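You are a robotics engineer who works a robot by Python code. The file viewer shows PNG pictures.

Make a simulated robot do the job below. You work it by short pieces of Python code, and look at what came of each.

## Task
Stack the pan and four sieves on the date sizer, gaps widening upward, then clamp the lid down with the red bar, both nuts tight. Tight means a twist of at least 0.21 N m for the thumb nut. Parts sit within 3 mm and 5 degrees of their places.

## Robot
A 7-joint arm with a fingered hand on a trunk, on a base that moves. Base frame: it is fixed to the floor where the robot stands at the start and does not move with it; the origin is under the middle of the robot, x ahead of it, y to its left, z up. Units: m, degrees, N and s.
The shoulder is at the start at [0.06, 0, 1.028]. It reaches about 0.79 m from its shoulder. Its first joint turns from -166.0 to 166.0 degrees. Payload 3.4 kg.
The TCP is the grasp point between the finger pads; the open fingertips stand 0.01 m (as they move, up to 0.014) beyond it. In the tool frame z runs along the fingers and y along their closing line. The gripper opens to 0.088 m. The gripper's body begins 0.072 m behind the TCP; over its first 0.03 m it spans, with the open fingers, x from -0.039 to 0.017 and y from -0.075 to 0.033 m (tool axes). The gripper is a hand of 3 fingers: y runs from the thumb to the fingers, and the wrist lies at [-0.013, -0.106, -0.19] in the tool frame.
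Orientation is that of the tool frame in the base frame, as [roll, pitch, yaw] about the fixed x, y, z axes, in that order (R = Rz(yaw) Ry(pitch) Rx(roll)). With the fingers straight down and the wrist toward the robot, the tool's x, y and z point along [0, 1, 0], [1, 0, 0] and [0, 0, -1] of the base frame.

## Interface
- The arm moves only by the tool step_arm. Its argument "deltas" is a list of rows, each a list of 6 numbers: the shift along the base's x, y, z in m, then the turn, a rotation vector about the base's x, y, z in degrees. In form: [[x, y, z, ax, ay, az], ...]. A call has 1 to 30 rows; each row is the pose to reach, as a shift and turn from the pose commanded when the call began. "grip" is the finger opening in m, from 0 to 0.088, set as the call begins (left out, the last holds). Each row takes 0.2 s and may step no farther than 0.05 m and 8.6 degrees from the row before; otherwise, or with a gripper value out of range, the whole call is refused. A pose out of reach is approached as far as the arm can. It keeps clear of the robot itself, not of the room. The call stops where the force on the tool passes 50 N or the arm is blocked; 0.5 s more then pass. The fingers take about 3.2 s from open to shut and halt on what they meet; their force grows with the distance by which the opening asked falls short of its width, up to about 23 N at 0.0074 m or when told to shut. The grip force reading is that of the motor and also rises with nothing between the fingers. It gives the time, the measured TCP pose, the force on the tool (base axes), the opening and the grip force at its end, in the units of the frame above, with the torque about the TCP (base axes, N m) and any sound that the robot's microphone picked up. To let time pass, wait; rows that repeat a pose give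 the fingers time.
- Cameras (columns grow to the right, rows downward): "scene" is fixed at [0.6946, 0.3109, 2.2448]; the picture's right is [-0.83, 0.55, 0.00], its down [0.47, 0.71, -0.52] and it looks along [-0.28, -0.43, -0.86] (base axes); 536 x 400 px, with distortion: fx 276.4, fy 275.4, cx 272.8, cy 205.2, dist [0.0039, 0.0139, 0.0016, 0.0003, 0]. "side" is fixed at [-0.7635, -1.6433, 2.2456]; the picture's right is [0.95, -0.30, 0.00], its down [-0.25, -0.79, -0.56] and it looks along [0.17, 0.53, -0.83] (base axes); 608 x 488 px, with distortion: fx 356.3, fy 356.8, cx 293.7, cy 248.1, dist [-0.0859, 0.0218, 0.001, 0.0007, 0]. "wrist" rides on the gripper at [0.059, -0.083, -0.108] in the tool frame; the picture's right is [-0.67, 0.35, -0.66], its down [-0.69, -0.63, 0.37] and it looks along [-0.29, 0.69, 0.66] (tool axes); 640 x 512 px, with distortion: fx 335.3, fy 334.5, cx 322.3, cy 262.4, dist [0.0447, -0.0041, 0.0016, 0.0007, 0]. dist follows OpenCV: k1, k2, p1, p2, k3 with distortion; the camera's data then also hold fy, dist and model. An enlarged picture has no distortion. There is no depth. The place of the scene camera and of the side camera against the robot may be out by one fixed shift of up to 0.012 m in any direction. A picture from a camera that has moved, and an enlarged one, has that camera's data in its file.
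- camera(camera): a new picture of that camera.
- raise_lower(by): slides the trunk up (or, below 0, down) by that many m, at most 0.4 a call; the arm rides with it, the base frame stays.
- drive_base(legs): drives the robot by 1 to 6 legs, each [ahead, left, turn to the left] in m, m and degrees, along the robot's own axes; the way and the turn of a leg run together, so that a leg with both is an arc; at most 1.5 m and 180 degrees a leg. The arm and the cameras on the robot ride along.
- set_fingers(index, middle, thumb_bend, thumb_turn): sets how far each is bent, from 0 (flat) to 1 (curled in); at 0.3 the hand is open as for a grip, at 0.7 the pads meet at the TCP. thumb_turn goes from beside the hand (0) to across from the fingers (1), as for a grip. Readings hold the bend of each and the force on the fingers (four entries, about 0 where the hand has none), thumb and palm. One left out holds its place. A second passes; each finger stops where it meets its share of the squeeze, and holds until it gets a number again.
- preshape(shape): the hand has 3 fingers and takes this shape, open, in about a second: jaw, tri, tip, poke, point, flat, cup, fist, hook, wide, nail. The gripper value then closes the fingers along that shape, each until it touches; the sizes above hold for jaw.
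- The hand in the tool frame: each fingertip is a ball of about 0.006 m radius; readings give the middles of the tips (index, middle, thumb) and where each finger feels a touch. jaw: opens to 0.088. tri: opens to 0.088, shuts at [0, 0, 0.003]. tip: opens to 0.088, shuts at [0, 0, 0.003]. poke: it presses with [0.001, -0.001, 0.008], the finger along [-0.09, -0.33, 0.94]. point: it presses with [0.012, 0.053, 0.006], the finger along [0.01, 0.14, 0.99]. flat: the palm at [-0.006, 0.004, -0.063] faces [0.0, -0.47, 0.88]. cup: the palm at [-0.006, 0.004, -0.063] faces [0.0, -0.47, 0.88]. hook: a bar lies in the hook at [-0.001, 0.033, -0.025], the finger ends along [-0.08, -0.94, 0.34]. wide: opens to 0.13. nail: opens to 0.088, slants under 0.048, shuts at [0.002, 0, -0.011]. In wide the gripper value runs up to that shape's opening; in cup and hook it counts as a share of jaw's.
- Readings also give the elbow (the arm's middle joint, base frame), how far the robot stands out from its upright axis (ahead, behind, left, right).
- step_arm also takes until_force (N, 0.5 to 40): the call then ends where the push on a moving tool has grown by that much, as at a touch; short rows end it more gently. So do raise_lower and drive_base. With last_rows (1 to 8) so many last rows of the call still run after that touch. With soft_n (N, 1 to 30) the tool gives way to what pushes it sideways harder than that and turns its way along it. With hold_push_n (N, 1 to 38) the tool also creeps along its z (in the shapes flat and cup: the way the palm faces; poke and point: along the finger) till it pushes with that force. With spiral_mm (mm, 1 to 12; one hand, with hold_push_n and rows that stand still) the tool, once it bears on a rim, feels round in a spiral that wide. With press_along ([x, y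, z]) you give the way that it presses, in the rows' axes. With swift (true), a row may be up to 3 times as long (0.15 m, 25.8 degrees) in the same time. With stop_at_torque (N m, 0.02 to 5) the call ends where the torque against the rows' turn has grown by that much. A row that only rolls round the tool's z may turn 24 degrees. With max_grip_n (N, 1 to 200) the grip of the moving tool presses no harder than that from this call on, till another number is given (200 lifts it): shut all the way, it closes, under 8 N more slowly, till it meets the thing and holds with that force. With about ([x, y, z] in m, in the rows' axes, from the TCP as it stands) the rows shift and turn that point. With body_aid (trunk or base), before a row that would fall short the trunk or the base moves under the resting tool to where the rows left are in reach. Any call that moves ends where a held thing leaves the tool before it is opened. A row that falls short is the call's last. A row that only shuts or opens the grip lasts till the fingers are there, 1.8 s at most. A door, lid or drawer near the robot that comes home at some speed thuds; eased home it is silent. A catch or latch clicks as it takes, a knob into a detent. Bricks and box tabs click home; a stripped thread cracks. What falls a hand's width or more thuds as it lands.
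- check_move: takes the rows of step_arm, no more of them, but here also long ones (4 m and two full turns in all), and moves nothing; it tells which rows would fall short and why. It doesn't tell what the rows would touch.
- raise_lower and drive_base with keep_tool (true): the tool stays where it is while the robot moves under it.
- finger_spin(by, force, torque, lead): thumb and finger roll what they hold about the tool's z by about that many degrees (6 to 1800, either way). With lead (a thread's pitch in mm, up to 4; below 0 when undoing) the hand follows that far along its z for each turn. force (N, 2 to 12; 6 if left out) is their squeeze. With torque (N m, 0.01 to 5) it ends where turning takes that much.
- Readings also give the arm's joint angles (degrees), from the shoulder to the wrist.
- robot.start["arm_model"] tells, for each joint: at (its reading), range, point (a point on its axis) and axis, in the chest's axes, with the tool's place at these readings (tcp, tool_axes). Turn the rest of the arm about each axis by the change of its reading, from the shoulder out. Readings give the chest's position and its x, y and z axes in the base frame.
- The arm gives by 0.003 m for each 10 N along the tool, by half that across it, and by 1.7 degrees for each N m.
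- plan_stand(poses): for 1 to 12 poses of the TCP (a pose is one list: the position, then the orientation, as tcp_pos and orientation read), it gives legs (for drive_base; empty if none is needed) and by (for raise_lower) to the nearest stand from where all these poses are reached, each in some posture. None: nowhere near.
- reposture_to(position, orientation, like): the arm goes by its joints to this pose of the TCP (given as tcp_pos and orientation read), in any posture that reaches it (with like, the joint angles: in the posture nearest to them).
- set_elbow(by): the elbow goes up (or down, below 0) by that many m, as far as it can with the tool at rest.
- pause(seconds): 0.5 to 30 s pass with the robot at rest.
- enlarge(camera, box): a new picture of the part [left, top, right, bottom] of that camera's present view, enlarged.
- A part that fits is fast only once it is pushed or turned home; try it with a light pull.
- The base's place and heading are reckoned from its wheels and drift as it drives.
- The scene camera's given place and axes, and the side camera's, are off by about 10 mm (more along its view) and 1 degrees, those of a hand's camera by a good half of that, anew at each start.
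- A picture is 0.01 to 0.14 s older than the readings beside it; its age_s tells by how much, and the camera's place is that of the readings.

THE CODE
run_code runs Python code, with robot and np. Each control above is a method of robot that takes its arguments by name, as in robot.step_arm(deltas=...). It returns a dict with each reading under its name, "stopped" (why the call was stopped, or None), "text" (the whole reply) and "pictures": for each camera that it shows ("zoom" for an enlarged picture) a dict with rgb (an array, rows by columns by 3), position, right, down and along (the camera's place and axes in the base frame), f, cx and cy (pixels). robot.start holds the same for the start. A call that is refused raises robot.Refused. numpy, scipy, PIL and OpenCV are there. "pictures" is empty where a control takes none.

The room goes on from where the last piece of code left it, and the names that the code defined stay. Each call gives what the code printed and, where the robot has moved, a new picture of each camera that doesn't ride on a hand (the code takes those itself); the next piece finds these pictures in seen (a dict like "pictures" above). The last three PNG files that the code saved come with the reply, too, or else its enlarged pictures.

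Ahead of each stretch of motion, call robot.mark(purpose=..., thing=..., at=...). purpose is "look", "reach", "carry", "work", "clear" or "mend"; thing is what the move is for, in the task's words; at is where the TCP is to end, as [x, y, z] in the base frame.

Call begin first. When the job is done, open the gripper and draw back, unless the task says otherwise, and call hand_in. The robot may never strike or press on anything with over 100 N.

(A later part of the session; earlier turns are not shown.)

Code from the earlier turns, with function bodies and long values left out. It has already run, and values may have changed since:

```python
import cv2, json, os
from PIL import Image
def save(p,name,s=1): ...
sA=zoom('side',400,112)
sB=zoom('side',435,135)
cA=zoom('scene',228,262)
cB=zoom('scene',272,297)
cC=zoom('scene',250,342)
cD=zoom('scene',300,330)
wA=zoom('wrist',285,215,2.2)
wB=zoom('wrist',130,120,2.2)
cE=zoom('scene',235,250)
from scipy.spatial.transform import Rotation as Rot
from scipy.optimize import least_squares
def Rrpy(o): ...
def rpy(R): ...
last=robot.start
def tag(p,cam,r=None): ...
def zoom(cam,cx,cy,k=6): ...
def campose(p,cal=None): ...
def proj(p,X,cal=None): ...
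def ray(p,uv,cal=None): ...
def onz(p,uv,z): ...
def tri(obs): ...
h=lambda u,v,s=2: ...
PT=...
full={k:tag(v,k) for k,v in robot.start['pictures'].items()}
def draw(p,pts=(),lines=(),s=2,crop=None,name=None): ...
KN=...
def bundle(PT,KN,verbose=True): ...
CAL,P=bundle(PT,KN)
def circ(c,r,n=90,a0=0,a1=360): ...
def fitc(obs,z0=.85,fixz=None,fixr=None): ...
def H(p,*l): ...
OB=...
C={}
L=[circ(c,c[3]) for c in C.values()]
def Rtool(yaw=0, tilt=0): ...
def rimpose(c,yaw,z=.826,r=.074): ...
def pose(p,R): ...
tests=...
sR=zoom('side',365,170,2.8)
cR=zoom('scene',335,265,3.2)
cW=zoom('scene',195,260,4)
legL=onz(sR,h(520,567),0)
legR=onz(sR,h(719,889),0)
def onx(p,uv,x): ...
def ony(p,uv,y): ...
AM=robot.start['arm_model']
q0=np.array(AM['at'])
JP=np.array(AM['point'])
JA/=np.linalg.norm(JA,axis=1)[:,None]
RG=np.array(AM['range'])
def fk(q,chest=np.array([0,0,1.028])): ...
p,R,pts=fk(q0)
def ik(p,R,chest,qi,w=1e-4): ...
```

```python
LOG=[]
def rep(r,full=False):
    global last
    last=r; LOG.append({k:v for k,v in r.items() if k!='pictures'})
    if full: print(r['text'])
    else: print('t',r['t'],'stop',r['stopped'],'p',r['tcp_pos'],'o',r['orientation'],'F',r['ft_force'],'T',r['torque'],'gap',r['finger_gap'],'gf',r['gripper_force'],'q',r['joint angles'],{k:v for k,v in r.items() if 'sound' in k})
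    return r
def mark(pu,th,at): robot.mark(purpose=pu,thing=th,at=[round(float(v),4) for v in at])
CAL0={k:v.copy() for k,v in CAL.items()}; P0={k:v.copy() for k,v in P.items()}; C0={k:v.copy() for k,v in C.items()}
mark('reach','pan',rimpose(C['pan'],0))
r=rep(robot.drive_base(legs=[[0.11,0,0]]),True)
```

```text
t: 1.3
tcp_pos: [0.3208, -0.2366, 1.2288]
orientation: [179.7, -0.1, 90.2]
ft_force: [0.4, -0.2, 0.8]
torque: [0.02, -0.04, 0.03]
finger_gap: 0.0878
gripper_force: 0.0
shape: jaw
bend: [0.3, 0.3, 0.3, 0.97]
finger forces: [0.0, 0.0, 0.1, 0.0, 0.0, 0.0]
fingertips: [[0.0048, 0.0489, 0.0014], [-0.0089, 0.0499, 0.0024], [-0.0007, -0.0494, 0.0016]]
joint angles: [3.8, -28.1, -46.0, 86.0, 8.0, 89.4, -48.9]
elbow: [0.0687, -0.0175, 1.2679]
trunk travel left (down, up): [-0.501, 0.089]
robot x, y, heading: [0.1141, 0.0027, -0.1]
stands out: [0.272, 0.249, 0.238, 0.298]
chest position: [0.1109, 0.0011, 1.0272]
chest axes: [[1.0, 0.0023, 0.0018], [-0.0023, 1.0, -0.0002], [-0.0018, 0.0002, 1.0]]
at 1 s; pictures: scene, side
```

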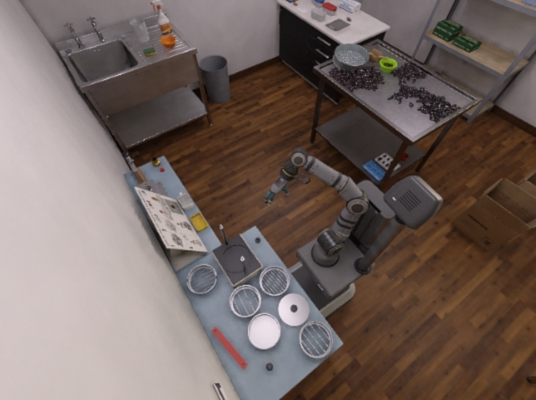

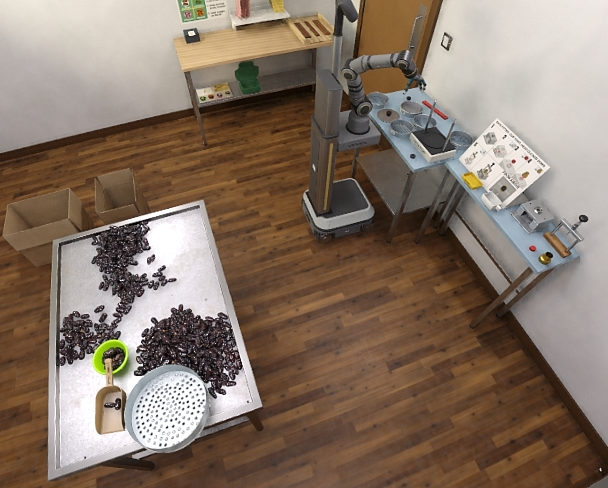

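```python
def cam(c): return tag(robot.camera(camera=c)['pictures'][c],c)
def zat(c,X,k=6):
    p=cam('wrist') if c=='wrist' else full[c]
    return zoom(c,*proj(p,X).mean(0),k)
def tipsW(r=None):
    r=r or last; return np.array(r['tcp_pos'])+np.array(r['fingertips'])@Rrpy(r['orientation']).T
w1=cam('wrist'); w1z=zat('wrist',[[.55,-.2,.95]],1.8)
tips1=tipsW(); cH1=zat('scene',tips1); sH1=zat('side',tips1)
draw(w1z,list(P.values()),L,name='a.png'); 
a=draw(cH1,tips1,crop=(300,200,800,600)); b=draw(sH1,tips1,crop=(350,280,850,680)); Image.fromarray(np.hstack([a,b])).save('b.png')
from scipy.interpolate import CubicSpline, PchipInterpolator
def cur(): return np.array(last['tcp_pos']),Rrpy(last['orientation'])
CMD=[np.array([.321,-.2366,1.2288]),Rtool(0)]
def mkrows(way,v=.045,w=7.5,base=None,ease=(2.5,3.)):
    p0,R0=base or CMD
    K=np.array([np.zeros(6)]+[np.r_[np.array(p)-p0,Rot.from_matrix(R@R0.T).as_rotvec(degrees=True)] for p,R in way])
    d=np.maximum(np.linalg.norm(np.diff(K[:,:3],axis=0),axis=1)/v,np.linalg.norm(np.diff(K[:,3:],axis=0),axis=1)/w)
    s=np.r_[0,np.cumsum(d+1e-6)]; f=PchipInterpolator(s,K); ss=np.linspace(0,s[-1],600); D=f(ss)
    a=np.r_[0,np.cumsum(np.maximum(np.linalg.norm(np.diff(D[:,:3],axis=0),axis=1)/v,np.linalg.norm(np.diff(D[:,3:],axis=0),axis=1)/w))]
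    for n in range(1,200):
        i=np.arange(n); sp=np.minimum(1,np.minimum((i+1)/ease[0],(n-i)/ease[1]))
        if sp.sum()>=a[-1]: break
    return f(np.interp(np.cumsum(sp)/sp.sum()*a[-1],a,ss))
def go(way,v=.045,w=7.5,hold=0,full=False,ease=(2.5,3.),**kw):
    rows=mkrows(way,v,w,ease=ease); rows=np.vstack([rows]+[rows[-1:]]*hold)
    r=rep(robot.step_arm(deltas=rows.tolist(),**kw),full)
    if r['stopped'] or 'hold_push_n' in kw or 'soft_n' in kw: CMD[:]=cur()
    else: CMD[:]=[np.array(way[-1][0],float),way[-1][1]]
    return r
def chk(way,**k):
    rows=mkrows(way,**k); t=robot.check_move(deltas=rows.tolist())['text']; print(len(rows),'rows:',t)
TILT=12
gp=rimpose(C['pan'],0); way=[([.45,-.03,1.13],Rtool(0,6)),(gp+[-.01,0,.085],Rtool(0,TILT))]
chk(way); print(mkrows(way)[:,:3]+CMD[0])
```

```text
15 rows: every row is in reach
fingertips at the last pose, as now bent (base frame): [[0.599, 0.139, 0.919], [0.6, 0.125, 0.919], [0.502, 0.134, 0.9]]
[[ 0.3299 -0.2226  1.2255]
 [ 0.3474 -0.1948  1.2175]
 [ 0.3689 -0.1606  1.2051]
 [ 0.3899 -0.1272  1.1901]
 [ 0.4103 -0.0945  1.1727]
 [ 0.43   -0.0627  1.1531]
 [ 0.4489 -0.0318  1.1313]
 [ 0.4668 -0.0024  1.1068]
 [ 0.4834  0.0249  1.0792]
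 [ 0.4987  0.0503  1.0491]
 [ 0.5127  0.0738  1.0169]
 [ 0.5256  0.0954  0.983 ]
 [ 0.5373  0.1154  0.9476]
 [ 0.5445  0.1277  0.9233]
 [ 0.5479  0.1336  0.911 ]]
at 1 s; pictures: scene, side, a.png, b.png
```

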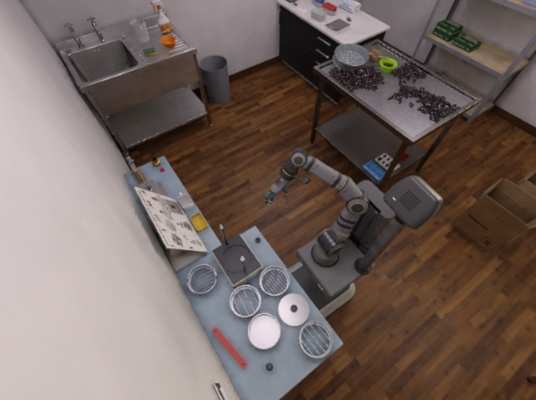

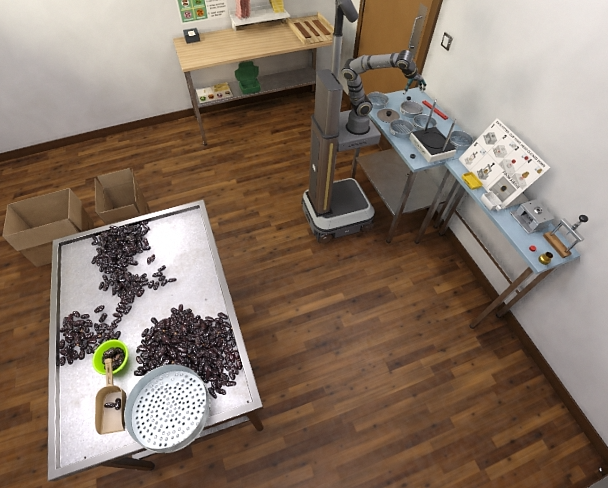

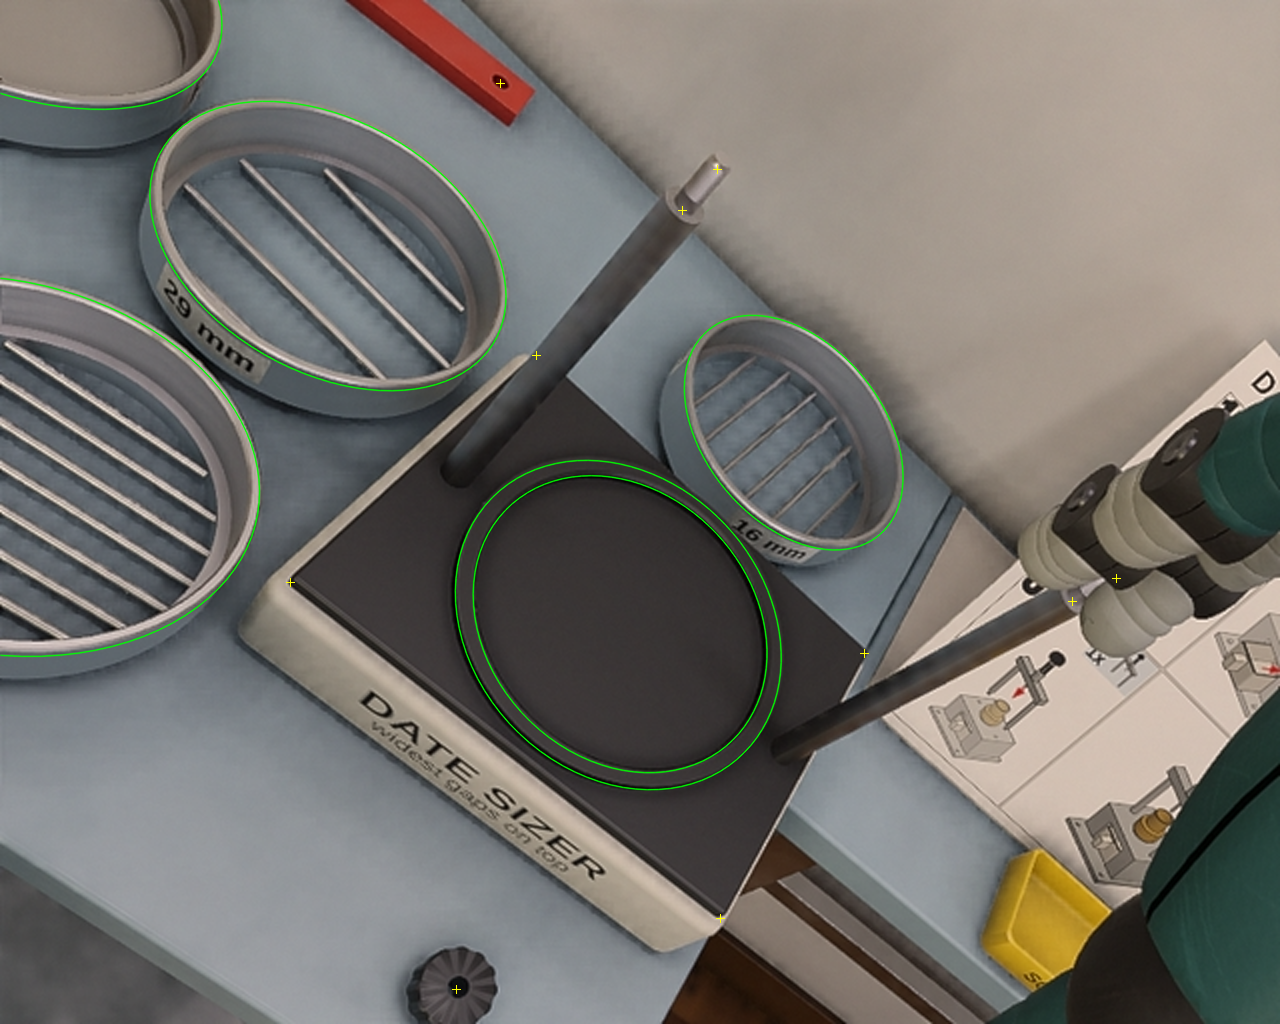

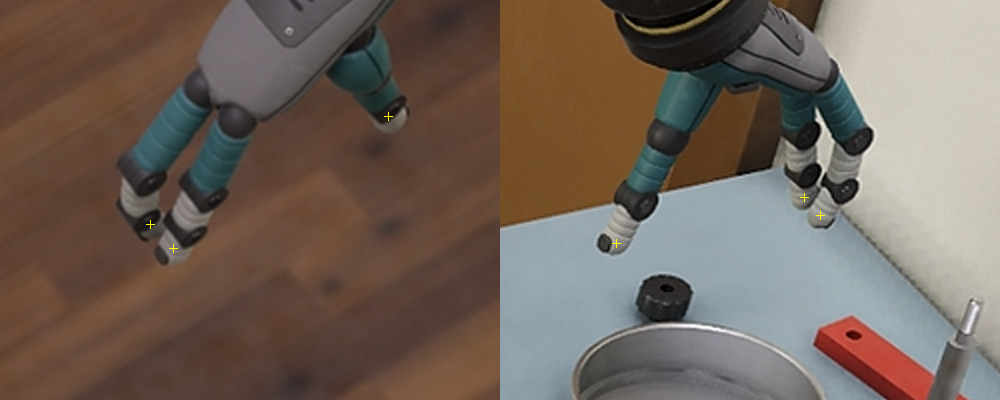

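```python
mark('reach','pan',gp)
way=[([.45,-.03,1.13],Rtool(0,6)),(gp+[0,0,.05],Rtool(0,TILT))]
r=go(way,grip=.028,full=True)
w2=cam('wrist'); tips2=tipsW(); cH2=zat('scene',tips2); sH2=zat('side',tips2)
draw(w2,list(P.values())+list(tips2),L,name='a.png'); draw(cH2,tips2,name='b.png'); draw(sH2,tips2,name='c.png'); print(tips2,CMD[0],rpy(CMD[1]))
```

```text
t: 7.0
tcp_pos: [0.5615, 0.1351, 0.8755]
orientation: [168.0, 0.1, 90.1]
ft_force: [0.2, -0.1, 0.2]
torque: [0.0, 0.0, -0.02]
finger_gap: 0.0269
gripper_force: 0.0
shape: jaw
bend: [0.57, 0.57, 0.58, 1.0]
finger forces: [0.0, 0.0, 0.0, 0.0, 0.0, 0.0]
fingertips: [[0.0053, 0.0201, 0.004], [-0.0088, 0.0203, 0.0043], [-0.0001, -0.0206, 0.002]]
joint angles: [74.8, -65.3, 92.1, 137.7, 116.7, 32.9, -57.8]
elbow: [0.1432, 0.2357, 1.1337]
joints allow a turn about the tool's z of: [10.0, -140.0]
trunk travel left (down, up): [-0.501, 0.089]
robot x, y, heading: [0.1141, 0.0027, -0.1]
stands out: [0.492, 0.249, 0.313, 0.238]
chest position: [0.112, 0.0005, 1.0272]
chest axes: [[1.0, 0.0023, 0.0006], [-0.0023, 1.0, -0.0011], [-0.0006, 0.0011, 1.0]]
code6:74: RuntimeWarning: invalid value encountered in cast
  cv2.polylines(im,[np.round(f(L)*16).astype(np.int32)],False,(0,255,0),1,cv2.LINE_AA,4)
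[[0.582  0.1404 0.8758]
 [0.5823 0.1263 0.8755]
 [0.5418 0.135  0.8693]] [0.5579 0.1336 0.876 ] [168.   0.  90.]
at 7 s; pictures: scene, side, a.png, b.png, c.png
```

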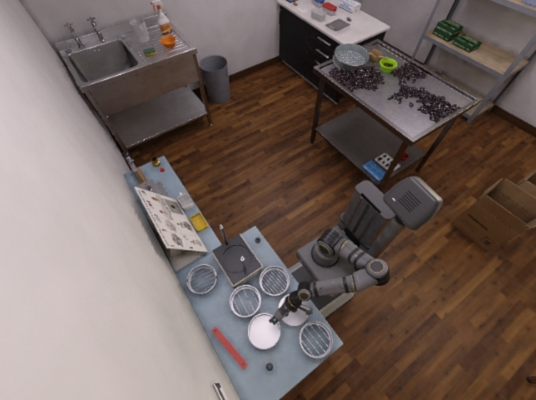

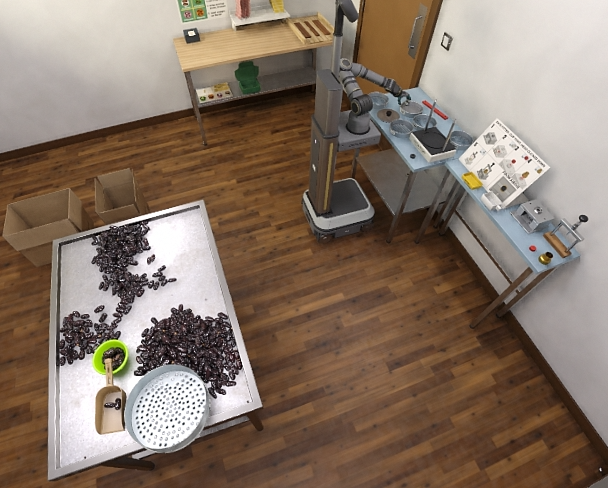

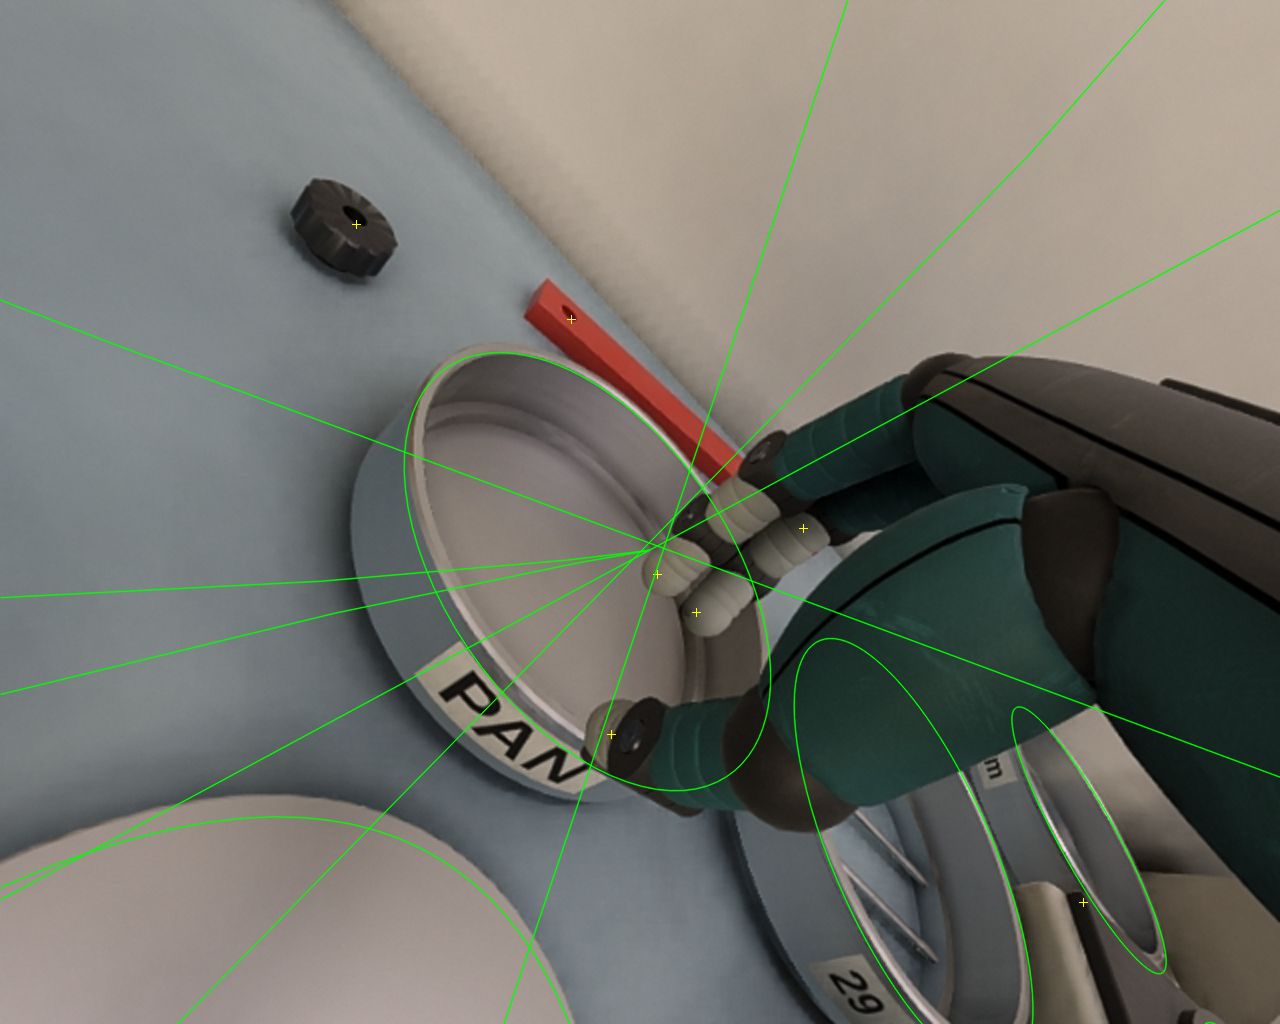

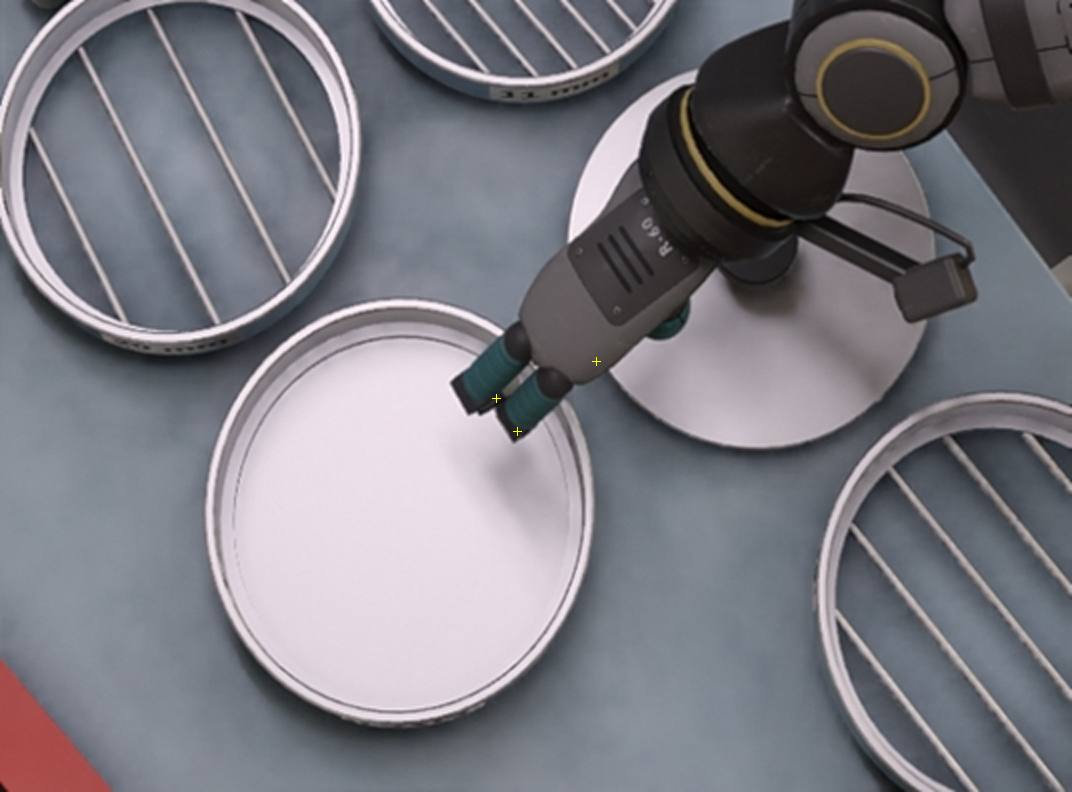

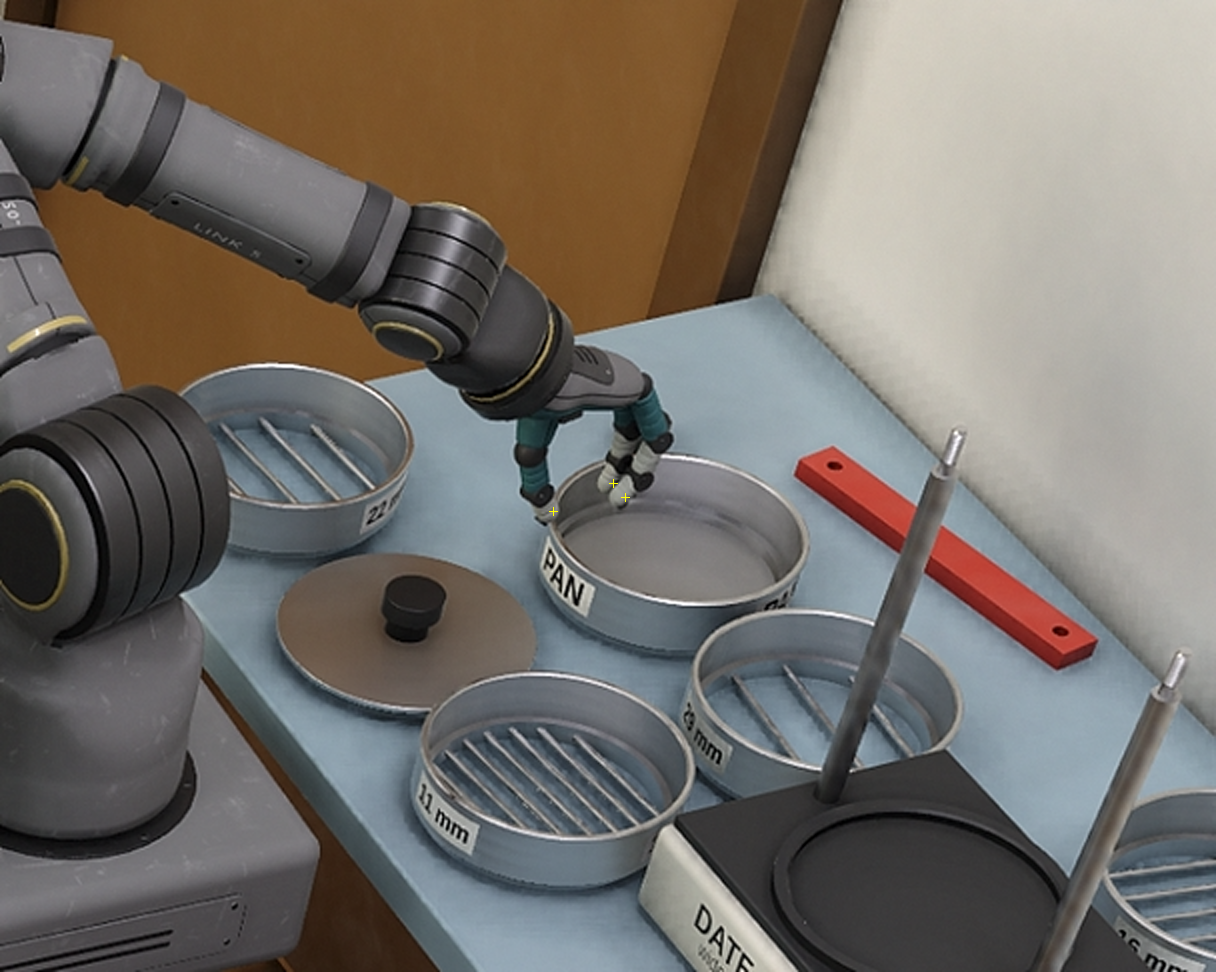

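```python
rr=robot.camera(camera='wrist'); print(rr.keys(), rr['text'])
for w_,r_ in ((full['wrist'],robot.start),(w1,LOG[0]),(w2,LOG[1])):
    Rt=Rrpy(r_['orientation']); print((w_['position']-r_['tcp_pos'])@Rt, w_['along']@Rt,w_['right']@Rt)
    Rc=np.array(r_['chest axes']).T
    a,b,_=fk(np.array(r_['joint angles']),np.zeros(3)); print('fk',Rc@a+r_['chest position'],r_['tcp_pos'],rpy(Rc@b))
print(robot.check_move(deltas=[[0,0,0,0,0,0]]))
def draw(p,pts=(),lines=(),s=2,crop=None,name=None):
    im=cv2.resize(np.ascontiguousarray(p['rgb']).astype(np.uint8),None,fx=s,fy=s,interpolation=cv2.INTER_CUBIC)
    Cc,Rc=campose(p)
    ok=lambda X:((np.atleast_2d(X)-Cc)@Rc[:,2])/np.linalg.norm(np.atleast_2d(X)-Cc,axis=1)>.5
    f=lambda X:((proj(p,X)+.5)*s-.5)
    for X in pts:
        if ok(X)[0]:
            u=f(X)[0]; cv2.drawMarker(im,(int(round(u[0])),int(round(u[1]))),(255,255,0),cv2.MARKER_CROSS,9,1)
    for Ln in lines:
        u=f(Ln); o=ok(Ln)
        for i in range(len(u)-1):
            if o[i] and o[i+1] and (i%2==0 or len(u)<10): cv2.line(im,tuple(np.round(u[i]*16).astype(int).tolist()),tuple(np.round(u[i+1]*16).astype(int).tolist()),(0,255,0),1,cv2.LINE_AA,4)
    if crop: im=im[crop[1]:crop[3],crop[0]:crop[2]]
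    if name: Image.fromarray(im).save(name)
    return im
w2z=zoom('wrist',260,240,1.55)
draw(w2z,list(P.values()),L,name='a.png');
```

```text
dict_keys(['stopped', 'text', 'taken', 'pictures']) taken
[ 0.0597 -0.0838 -0.1068] [-0.2886  0.6935  0.6601] [-0.6692  0.347  -0.6572]
fk [ 0.2101 -0.236   1.2294] [0.21, -0.2369, 1.2284] [179.9658  -0.0801  89.9727]
[ 0.0602 -0.082  -0.1079] [-0.2882  0.6927  0.6611] [-0.6683  0.349  -0.657 ]
fk [ 0.3227 -0.2353  1.2289] [0.3208, -0.2366, 1.2288] [179.8543  -0.02    90.0591]
[ 0.0599 -0.0853 -0.1089] [-0.2868  0.6941  0.6603] [-0.6696  0.3478 -0.6563]
fk [0.561  0.1346 0.8771] [0.5615, 0.1351, 0.8755] [168.0384   0.1953  90.0191]
{'stopped': None, 'text': 'every row is in reach\nfingertips at the last pose, as now bent (base frame): [[0.581, 0.139, 0.876], [0.581, 0.125, 0.876], [0.54, 0.134, 0.87]]', 'every row is in reach': '', 'fingertips at the last pose, as now bent (base frame)': [[0.581, 0.139, 0.876], [0.581, 0.125, 0.876], [0.54, 0.134, 0.87]], 'pictures': {}}
at 7 s; pictures: scene, side, a.png
```

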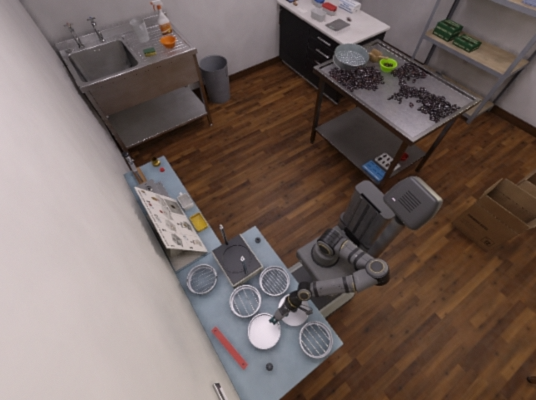

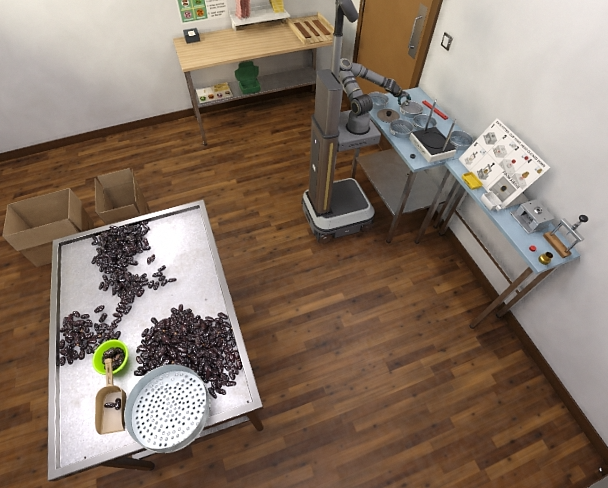

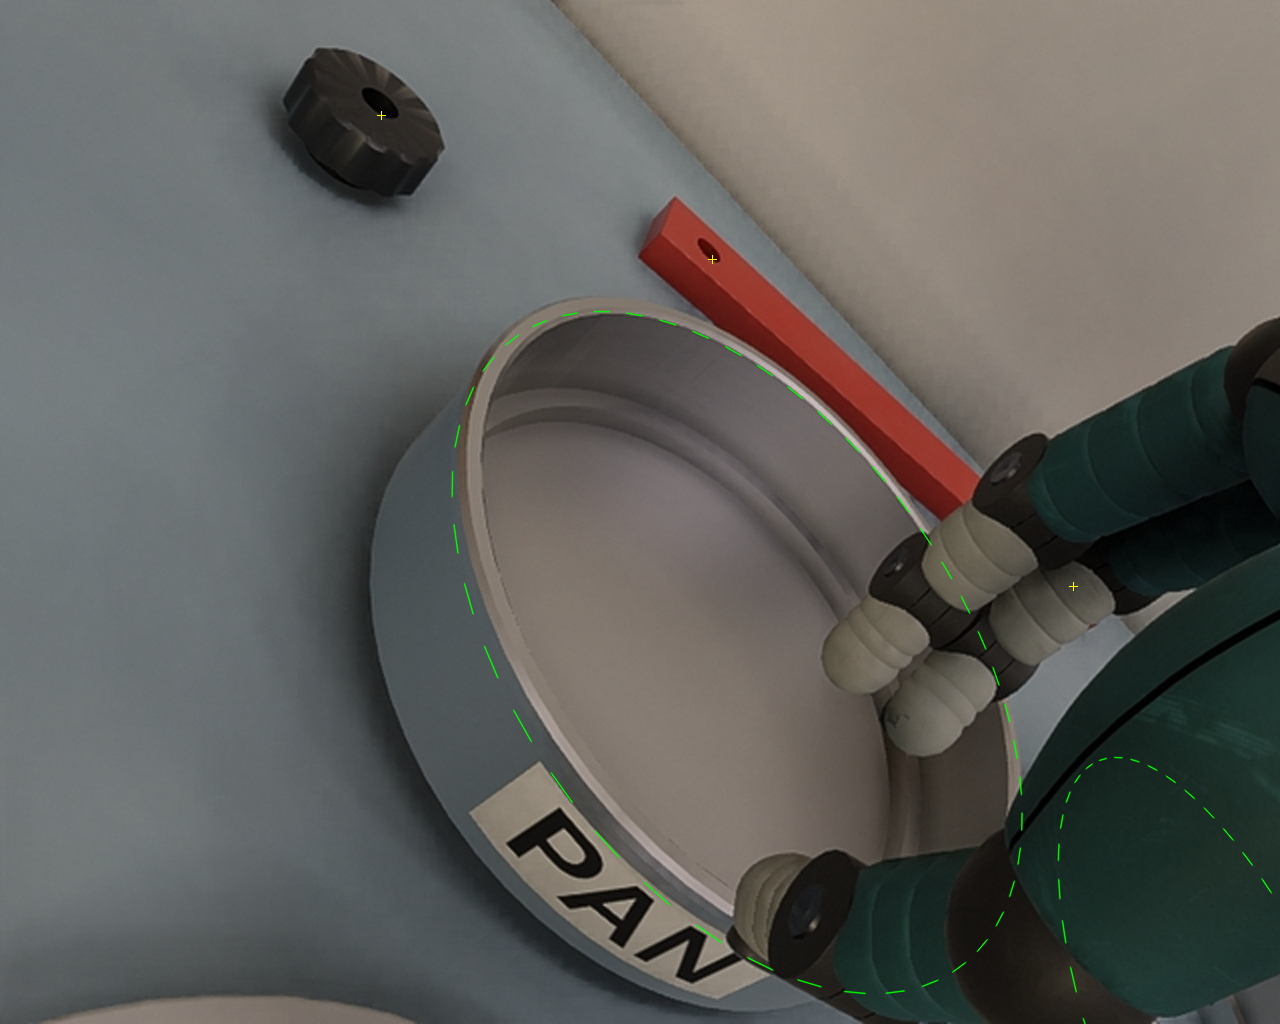

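```python
_r=np.array([-.669,.348,-.657]);_a=np.array([-.2879,.6934,.6605]); RCT=np.stack([_r,np.cross(_a,_r),_a],1); U,_,Vt=np.linalg.svd(RCT); RCT=U@Vt
PCT=np.array([.0594,-.0833,-.108])
def toolpose(w=None):
    w=w or cam('wrist'); R=np.stack([w['right'],w['down'],w['along']],1); U,_,Vt=np.linalg.svd(R); Rt=U@Vt@RCT.T
    return w['position']-Rt@PCT,Rt
print(toolpose(w2)[0],rpy(toolpose(w2)[1]))
for p in (wA,wB,full['wrist']): p['id']=0
for p in (w1,w1z): p['id']=1
for p in (w2,w2z): p['id']=2
PT['nL'].append((w2z,h(380,103))); PT['hL'].append((w2z,h(709,250)))
for k,uv in dict(hR=(500,81),pLt=(720,165),pLs=(685,206),FL=(292,580),FR=(723,917),BR=(866,652),nR=(459,987)).items(): PT[k].append((w1z,h(*uv)))
OB['pan']+=H(w2z,(600,296),(500,340),(463,440),(464,530),(490,645),(545,755),(620,853),(720,927),(750,340),(850,430),(925,520))
OB['s22']=H(sA,(335,269),(215,335),(469,350),(345,417))+H(cD,(712,293),(527,495),(926,530),(740,734))
OB['lid']+=H(w2,(270,794),(100,822),(430,830),(530,925))
tl=np.array(robot.start['fingertips']); tl2=np.array(last['fingertips'])
# fingertips in the tool frame, seen by cameras: (picture, uv, pose picture, tool point, sigma)
KT=[(p,uv,full['wrist'],tl[i%3],s) for i,(p,uv,X,s) in enumerate(KN)]
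KT+=[(w2z,h(858,658),w2,tl2[0],2),(w2z,h(922,720),w2,tl2[1],2),(w2z,h(778,905),w2,tl2[2],4),(sH2,h(608,483),w2,tl2[0],1),(sH2,h(620,497),w2,tl2[1],1),(sH2,h(547,511),w2,tl2[2],1.5)]
def adj(p,d):
    if 'id' not in p: return p
    e=d[p['id']]; Rm=Rot.from_rotvec(e[3:]).as_matrix(); q=dict(p)
    q['position']=p['position']+e[:3]
    for k in('right','down','along'): q[k]=Rm@p[k]
    return q
def bundle2():
    names=list(PT); cn=list(OB); nid=1+max([p.get('id',0) for o in list(PT.values())+list(OB.values()) for p,_ in o])
    x0=np.r_[CAL['scene'],CAL['side'],CAL['wrist'],np.zeros(6*nid),np.array([P[k] if k in P else tri(PT[k]) for k in names]).ravel(),np.array([C[k] for k in cn]).ravel()]
    a=18+6*nid; b=a+3*len(names)
    def un(x): return {'scene':x[:6],'side':x[6:12],'wrist':x[12:18]},x[18:a].reshape(-1,6),dict(zip(names,x[a:b].reshape(-1,3))),dict(zip(cn,x[b:].reshape(-1,4)))
    nrm=lambda p,uv:(campose(p)[1].T@ray(p,uv)[1])
    ND={k:[nrm(p,uv) for p,uv in OB[k]] for k in cn}; NP={k:[nrm(p,uv) for p,uv in PT[k]] for k in names}; NK=[nrm(k[0],k[1]) for k in KT]
    def res(x):
        cal,d,Pp,Cc=un(x); r=[]; cache={}
        def cp(p):
            key=(p['cam'],p.get('id'))
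            if key not in cache: cache[key]=campose(adj(p,d),cal)
            return cache[key]
        def rp(p,X,n):
            o,R=cp(p); q=(X-o)@R; return (q[:2]/q[2]-n[:2]/n[2])*p['f']
        for c,(s1,s2) in {'scene':(.013,1.),'side':(.013,1.),'wrist':(.006,.6)}.items(): r+=list(cal[c][:3]/s1)+list(np.degrees(cal[c][3:])/s2)
        for i,e in enumerate(d): r+=list(e[:3]/([.0015,.0015,.0005] if i==0 else .0006))+list(np.degrees(e[3:])/.12)
        for k in names:
            for (p,uv),n in zip(PT[k],NP[k]): r+=list(rp(p,Pp[k],n)/.7)
        for (p,uv,w,X,s),n in zip(KT,NK):
            t,Rt=toolpose(adj(w,d)); r+=list(rp(p,t+Rt@X,n)/s)
        for k in cn:
            c=Cc[k]
            for (p,uv),n in zip(OB[k],ND[k]):
                o,R=cp(p); v=R@n; X=o+v*(c[2]-o[2])/v[2]; r.append((np.linalg.norm(X[:2]-c[:2])-c[3])/.0009)
        for k in ('s11','s16','s22','s29'): r+=list((Cc[k][2:]-Cc['pan'][2:])/.0001)
        for u,v in [('pLt','pRt'),('pLs','pRs'),('FL','FR'),('FL','BR'),('FL','BL'),('nR','nL'),('hL','hR')]: r.append((Pp[u][2]-Pp[v][2])/.0003)
        r+=list((Pp['pLt']-Pp['pLs'])[:2]/.0002)+list((Pp['pRt']-Pp['pRs'])[:2]/.0002)
        m=(Pp['pLt']+Pp['pRt'])[:2]/2
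        r+=list((m-(Pp['FL']+Pp['FR']+Pp['BL']+Pp['BR'])[:2]/4)/.0005)+list((m-Cc['seatin'][:2])/.0002)+list((m-Cc['seatout'][:2])/.0002)+list((Pp['knob'][:2]-Cc['lid'][:2])/.0002)
        return np.array(r)
    s=least_squares(res,x0,x_scale=.01,loss='soft_l1',f_scale=2,max_nfev=12)
    cal,d,Pp,Cc=un(s.x); print('cost',s.cost,len(s.fun))
    for c in cal: print(c,cal[c][:3],np.degrees(cal[c][3:]))
    print(np.c_[d[:,:3],np.degrees(d[:,3:])])
    for k in names: print(k,Pp[k],[np.round(proj(adj(p,d),Pp[k],cal)[0]-uv,1).tolist() for p,uv in PT[k]])
    for k in cn: print(k,Cc[k])
    return cal,Pp,Cc,d
CAL,P,C,DD=bundle2()
L=[circ(c,c[3]) for c in C.values()]
draw(w2,list(P.values())+list(toolpose(w2)[0]+tl2@toolpose(w2)[1].T),L,name='a.png');
```

```text
[0.5594 0.1358 0.876 ] [167.9579   0.032   90.1347]
cost 71.51107349392734 292
scene [ 0.0005 -0.0008  0.006 ] [ 0.5608 -0.4841 -0.5084]
side [ 0.0067 -0.0059  0.0037] [ 0.2509 -0.1473  0.2736]
wrist [-0.0038  0.0016  0.007 ] [ 0.0319 -0.5773  0.4842]
[[ 0.0005  0.0003  0.0004 -0.0098 -0.0587  0.0376]
 [ 0.0001  0.0002 -0.0003  0.0388 -0.047  -0.0078]
 [-0.0002 -0.0002 -0.0003  0.005   0.1342 -0.0677]]
pLt [ 0.5687 -0.1397  1.08  ] [[0.5, 1.1], [-0.0, -0.3], [0.8, -0.1], [-0.1, 0.1]]
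pRt [ 0.5759 -0.3332  1.0801] [[0.3, 1.2], [-0.0, 0.8], [0.1, -1.3]]
pLs [ 0.5687 -0.1397  1.0579] [[0.2, -0.2], [-0.3, -0.1], [0.1, -0.2], [-0.2, 0.4]]
pRs [ 0.576  -0.3331  1.0579] [[0.3, -0.5], [-0.3, -0.0], [0.2, 0.4]]
FL [ 0.4834 -0.1286  0.86  ] [[0.6, -0.5], [-0.0, 0.3], [0.6, -0.4], [-0.1, -0.2]]
FR [ 0.4912 -0.35    0.8601] [[0.2, 0.4], [0.1, 0.4], [0.1, 0.7], [-0.1, -0.4]]
BR [ 0.6618 -0.3434  0.86  ] [[-0.2, 0.4], [-0.3, -0.5], [0.2, 1.7], [0.2, -0.2]]
BL [ 0.6533 -0.1225  0.86  ] [[0.1, -0.0], [-0.3, 0.2], [0.5, -0.2]]
nR [ 0.4162 -0.2835  0.8179] [[0.0, 0.2], [-0.2, 0.5], [0.1, -0.1], [-0.1, -0.0]]
nL [0.6899 0.27   0.8178] [[-0.4, -0.1], [-1.1, -0.2], [0.2, -0.1]]
hL [0.7832 0.1979 0.811 ] [[0.1, 0.1], [0.0, 0.4], [-0.4, 0.1], [0.5, -0.2]]
hR [0.8262 0.0094 0.8111] [[0.2, 0.2], [0.1, 0.3], [-0.2, -0.1], [0.4, 0.2]]
knob [0.4592 0.1293 0.8359] [[0.4, 0.0], [0.2, 0.8], [0.2, -0.4]]
tFR [ 0.3788 -0.3757  0.7977] [[0.2, 0.0], [0.2, 0.0]]
pan [0.6334 0.1354 0.8386 0.0765]
s11 [ 0.4654 -0.0354  0.8386  0.0765]
s29 [ 0.6394 -0.0292  0.8386  0.0764]
s16 [ 0.7724 -0.2448  0.8386  0.0765]
lid [0.4592 0.1293 0.811  0.0764]
seatin [ 0.5722 -0.2364  0.8676  0.0723]
seatout [ 0.5722 -0.2364  0.8683  0.0799]
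s22 [0.4532 0.2942 0.8386 0.0765]
at 7 s; pictures: a.png
```

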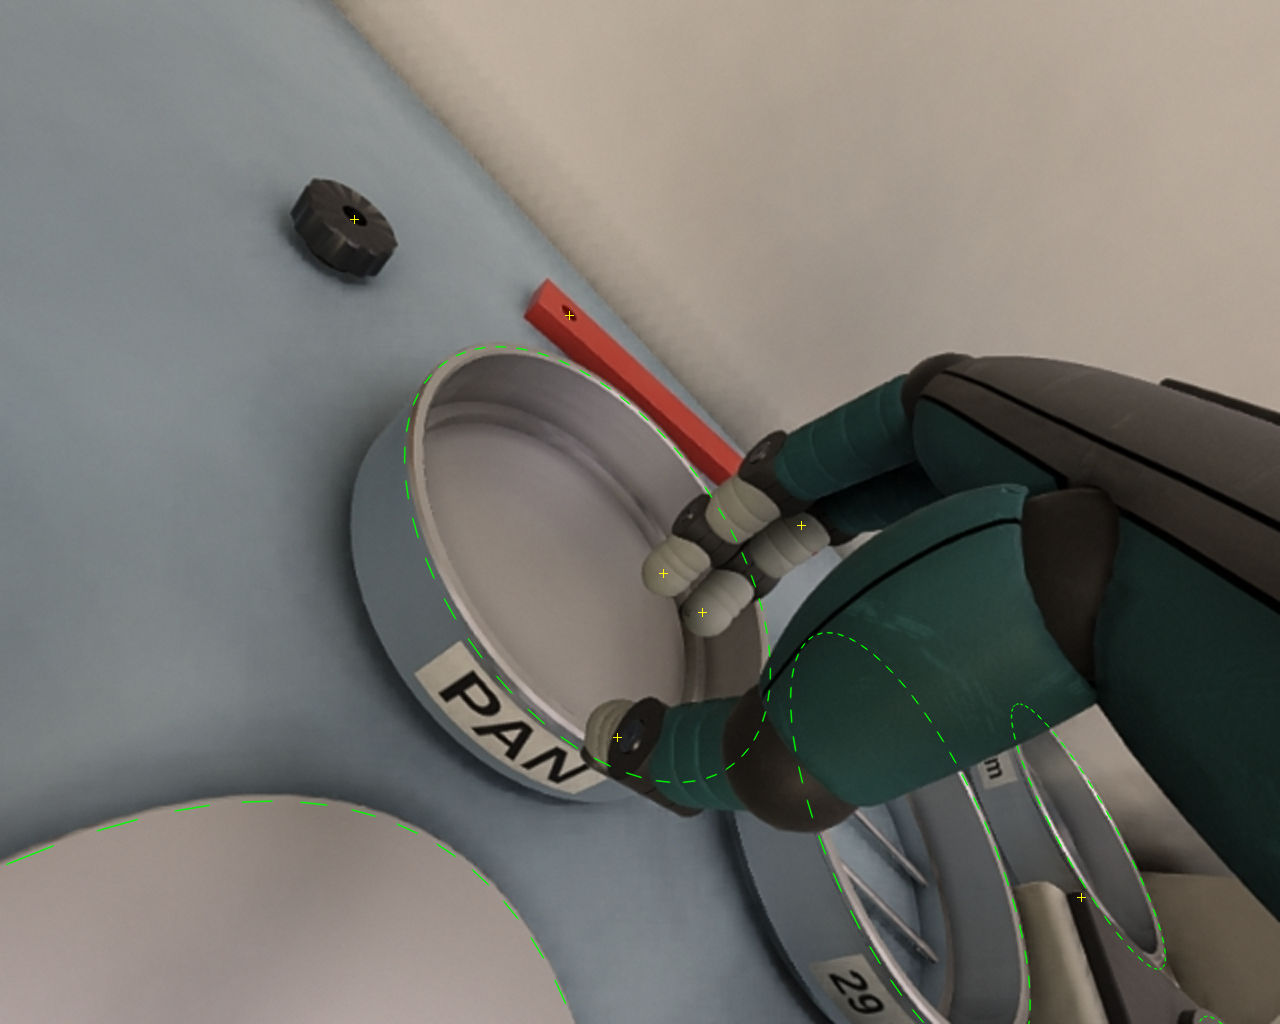

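```python
def cur(): return toolpose()
def sync(R=None):
    p,Rm=toolpose(); CMD[:]=[p,Rm if R is None else R]; return p
def rimpose(c,yaw,z=.829,r=.075):
    a=np.radians(yaw); return np.array([c[0]-r*np.cos(a)-.001*np.sin(a),c[1]-r*np.sin(a)+.001*np.cos(a),z])
sync(CMD[1]); gp=rimpose(C['pan'],0)
mark('reach','pan',gp)
go([(gp,Rtool(0,TILT))],v=.025,grip=.02,ease=(1.5,2))
r=go([(gp,Rtool(0,TILT))],grip=0,full=True)
print(toolpose()[0],gp)
w3=cam('wrist'); draw(w3,[],L,name='a.png'); draw(zat('side',[gp]),[],L,name='b.png');
```

```text
t 8.1 stop None p [0.5601, 0.1332, 0.8292] o [168.0, 0.1, 90.0] F [-0.2, 0.0, -0.2] T [-0.01, 0.0, 0.02] gap 0.0186 gf 0.0 q [78.9, -70.2, 102.0, 137.4, 133.0, 33.3, -66.4] {}
t: 9.5
tcp_pos: [0.561, 0.1339, 0.8278]
orientation: [168.1, 0.1, 90.0]
ft_force: [-0.3, -0.1, 0.1]
mean force: [0.27, -0.06, 0.44]
torque: [-0.04, 0.01, -0.02]
finger_gap: 0.0017
gripper_force: 22.7
shape: jaw
bend: [0.71, 0.71, 0.68, 1.0]
finger forces: [13.2, 7.2, 0.1, 0.0, 21.2, 0.0]
fingertips: [[0.0054, 0.0028, 0.0021], [-0.0083, 0.0045, 0.002], [0.0004, -0.0072, 0.0022]]
touch: [[0.0059, -0.0004, 0.0033], [-0.0091, 0.0022, 0.0027], [-0.0005, -0.0046, 0.0023]]
joint angles: [79.1, -70.1, 102.1, 137.2, 132.8, 33.2, -66.2]
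elbow: [0.1575, 0.2499, 1.1083]
joints allow a turn about the tool's z of: [90.0, -140.0]
trunk travel left (down, up): [-0.501, 0.089]
robot x, y, heading: [0.1141, 0.0027, -0.1]
stands out: [0.483, 0.249, 0.323, 0.238]
chest position: [0.112, 0.0006, 1.0272]
chest axes: [[1.0, 0.0023, 0.0005], [-0.0023, 1.0, -0.0011], [-0.0005, 0.0011, 1.0]]
[0.5606 0.1346 0.8285] [0.5584 0.1364 0.829 ]
at 10 s; pictures: scene, side, a.png, b.png
```

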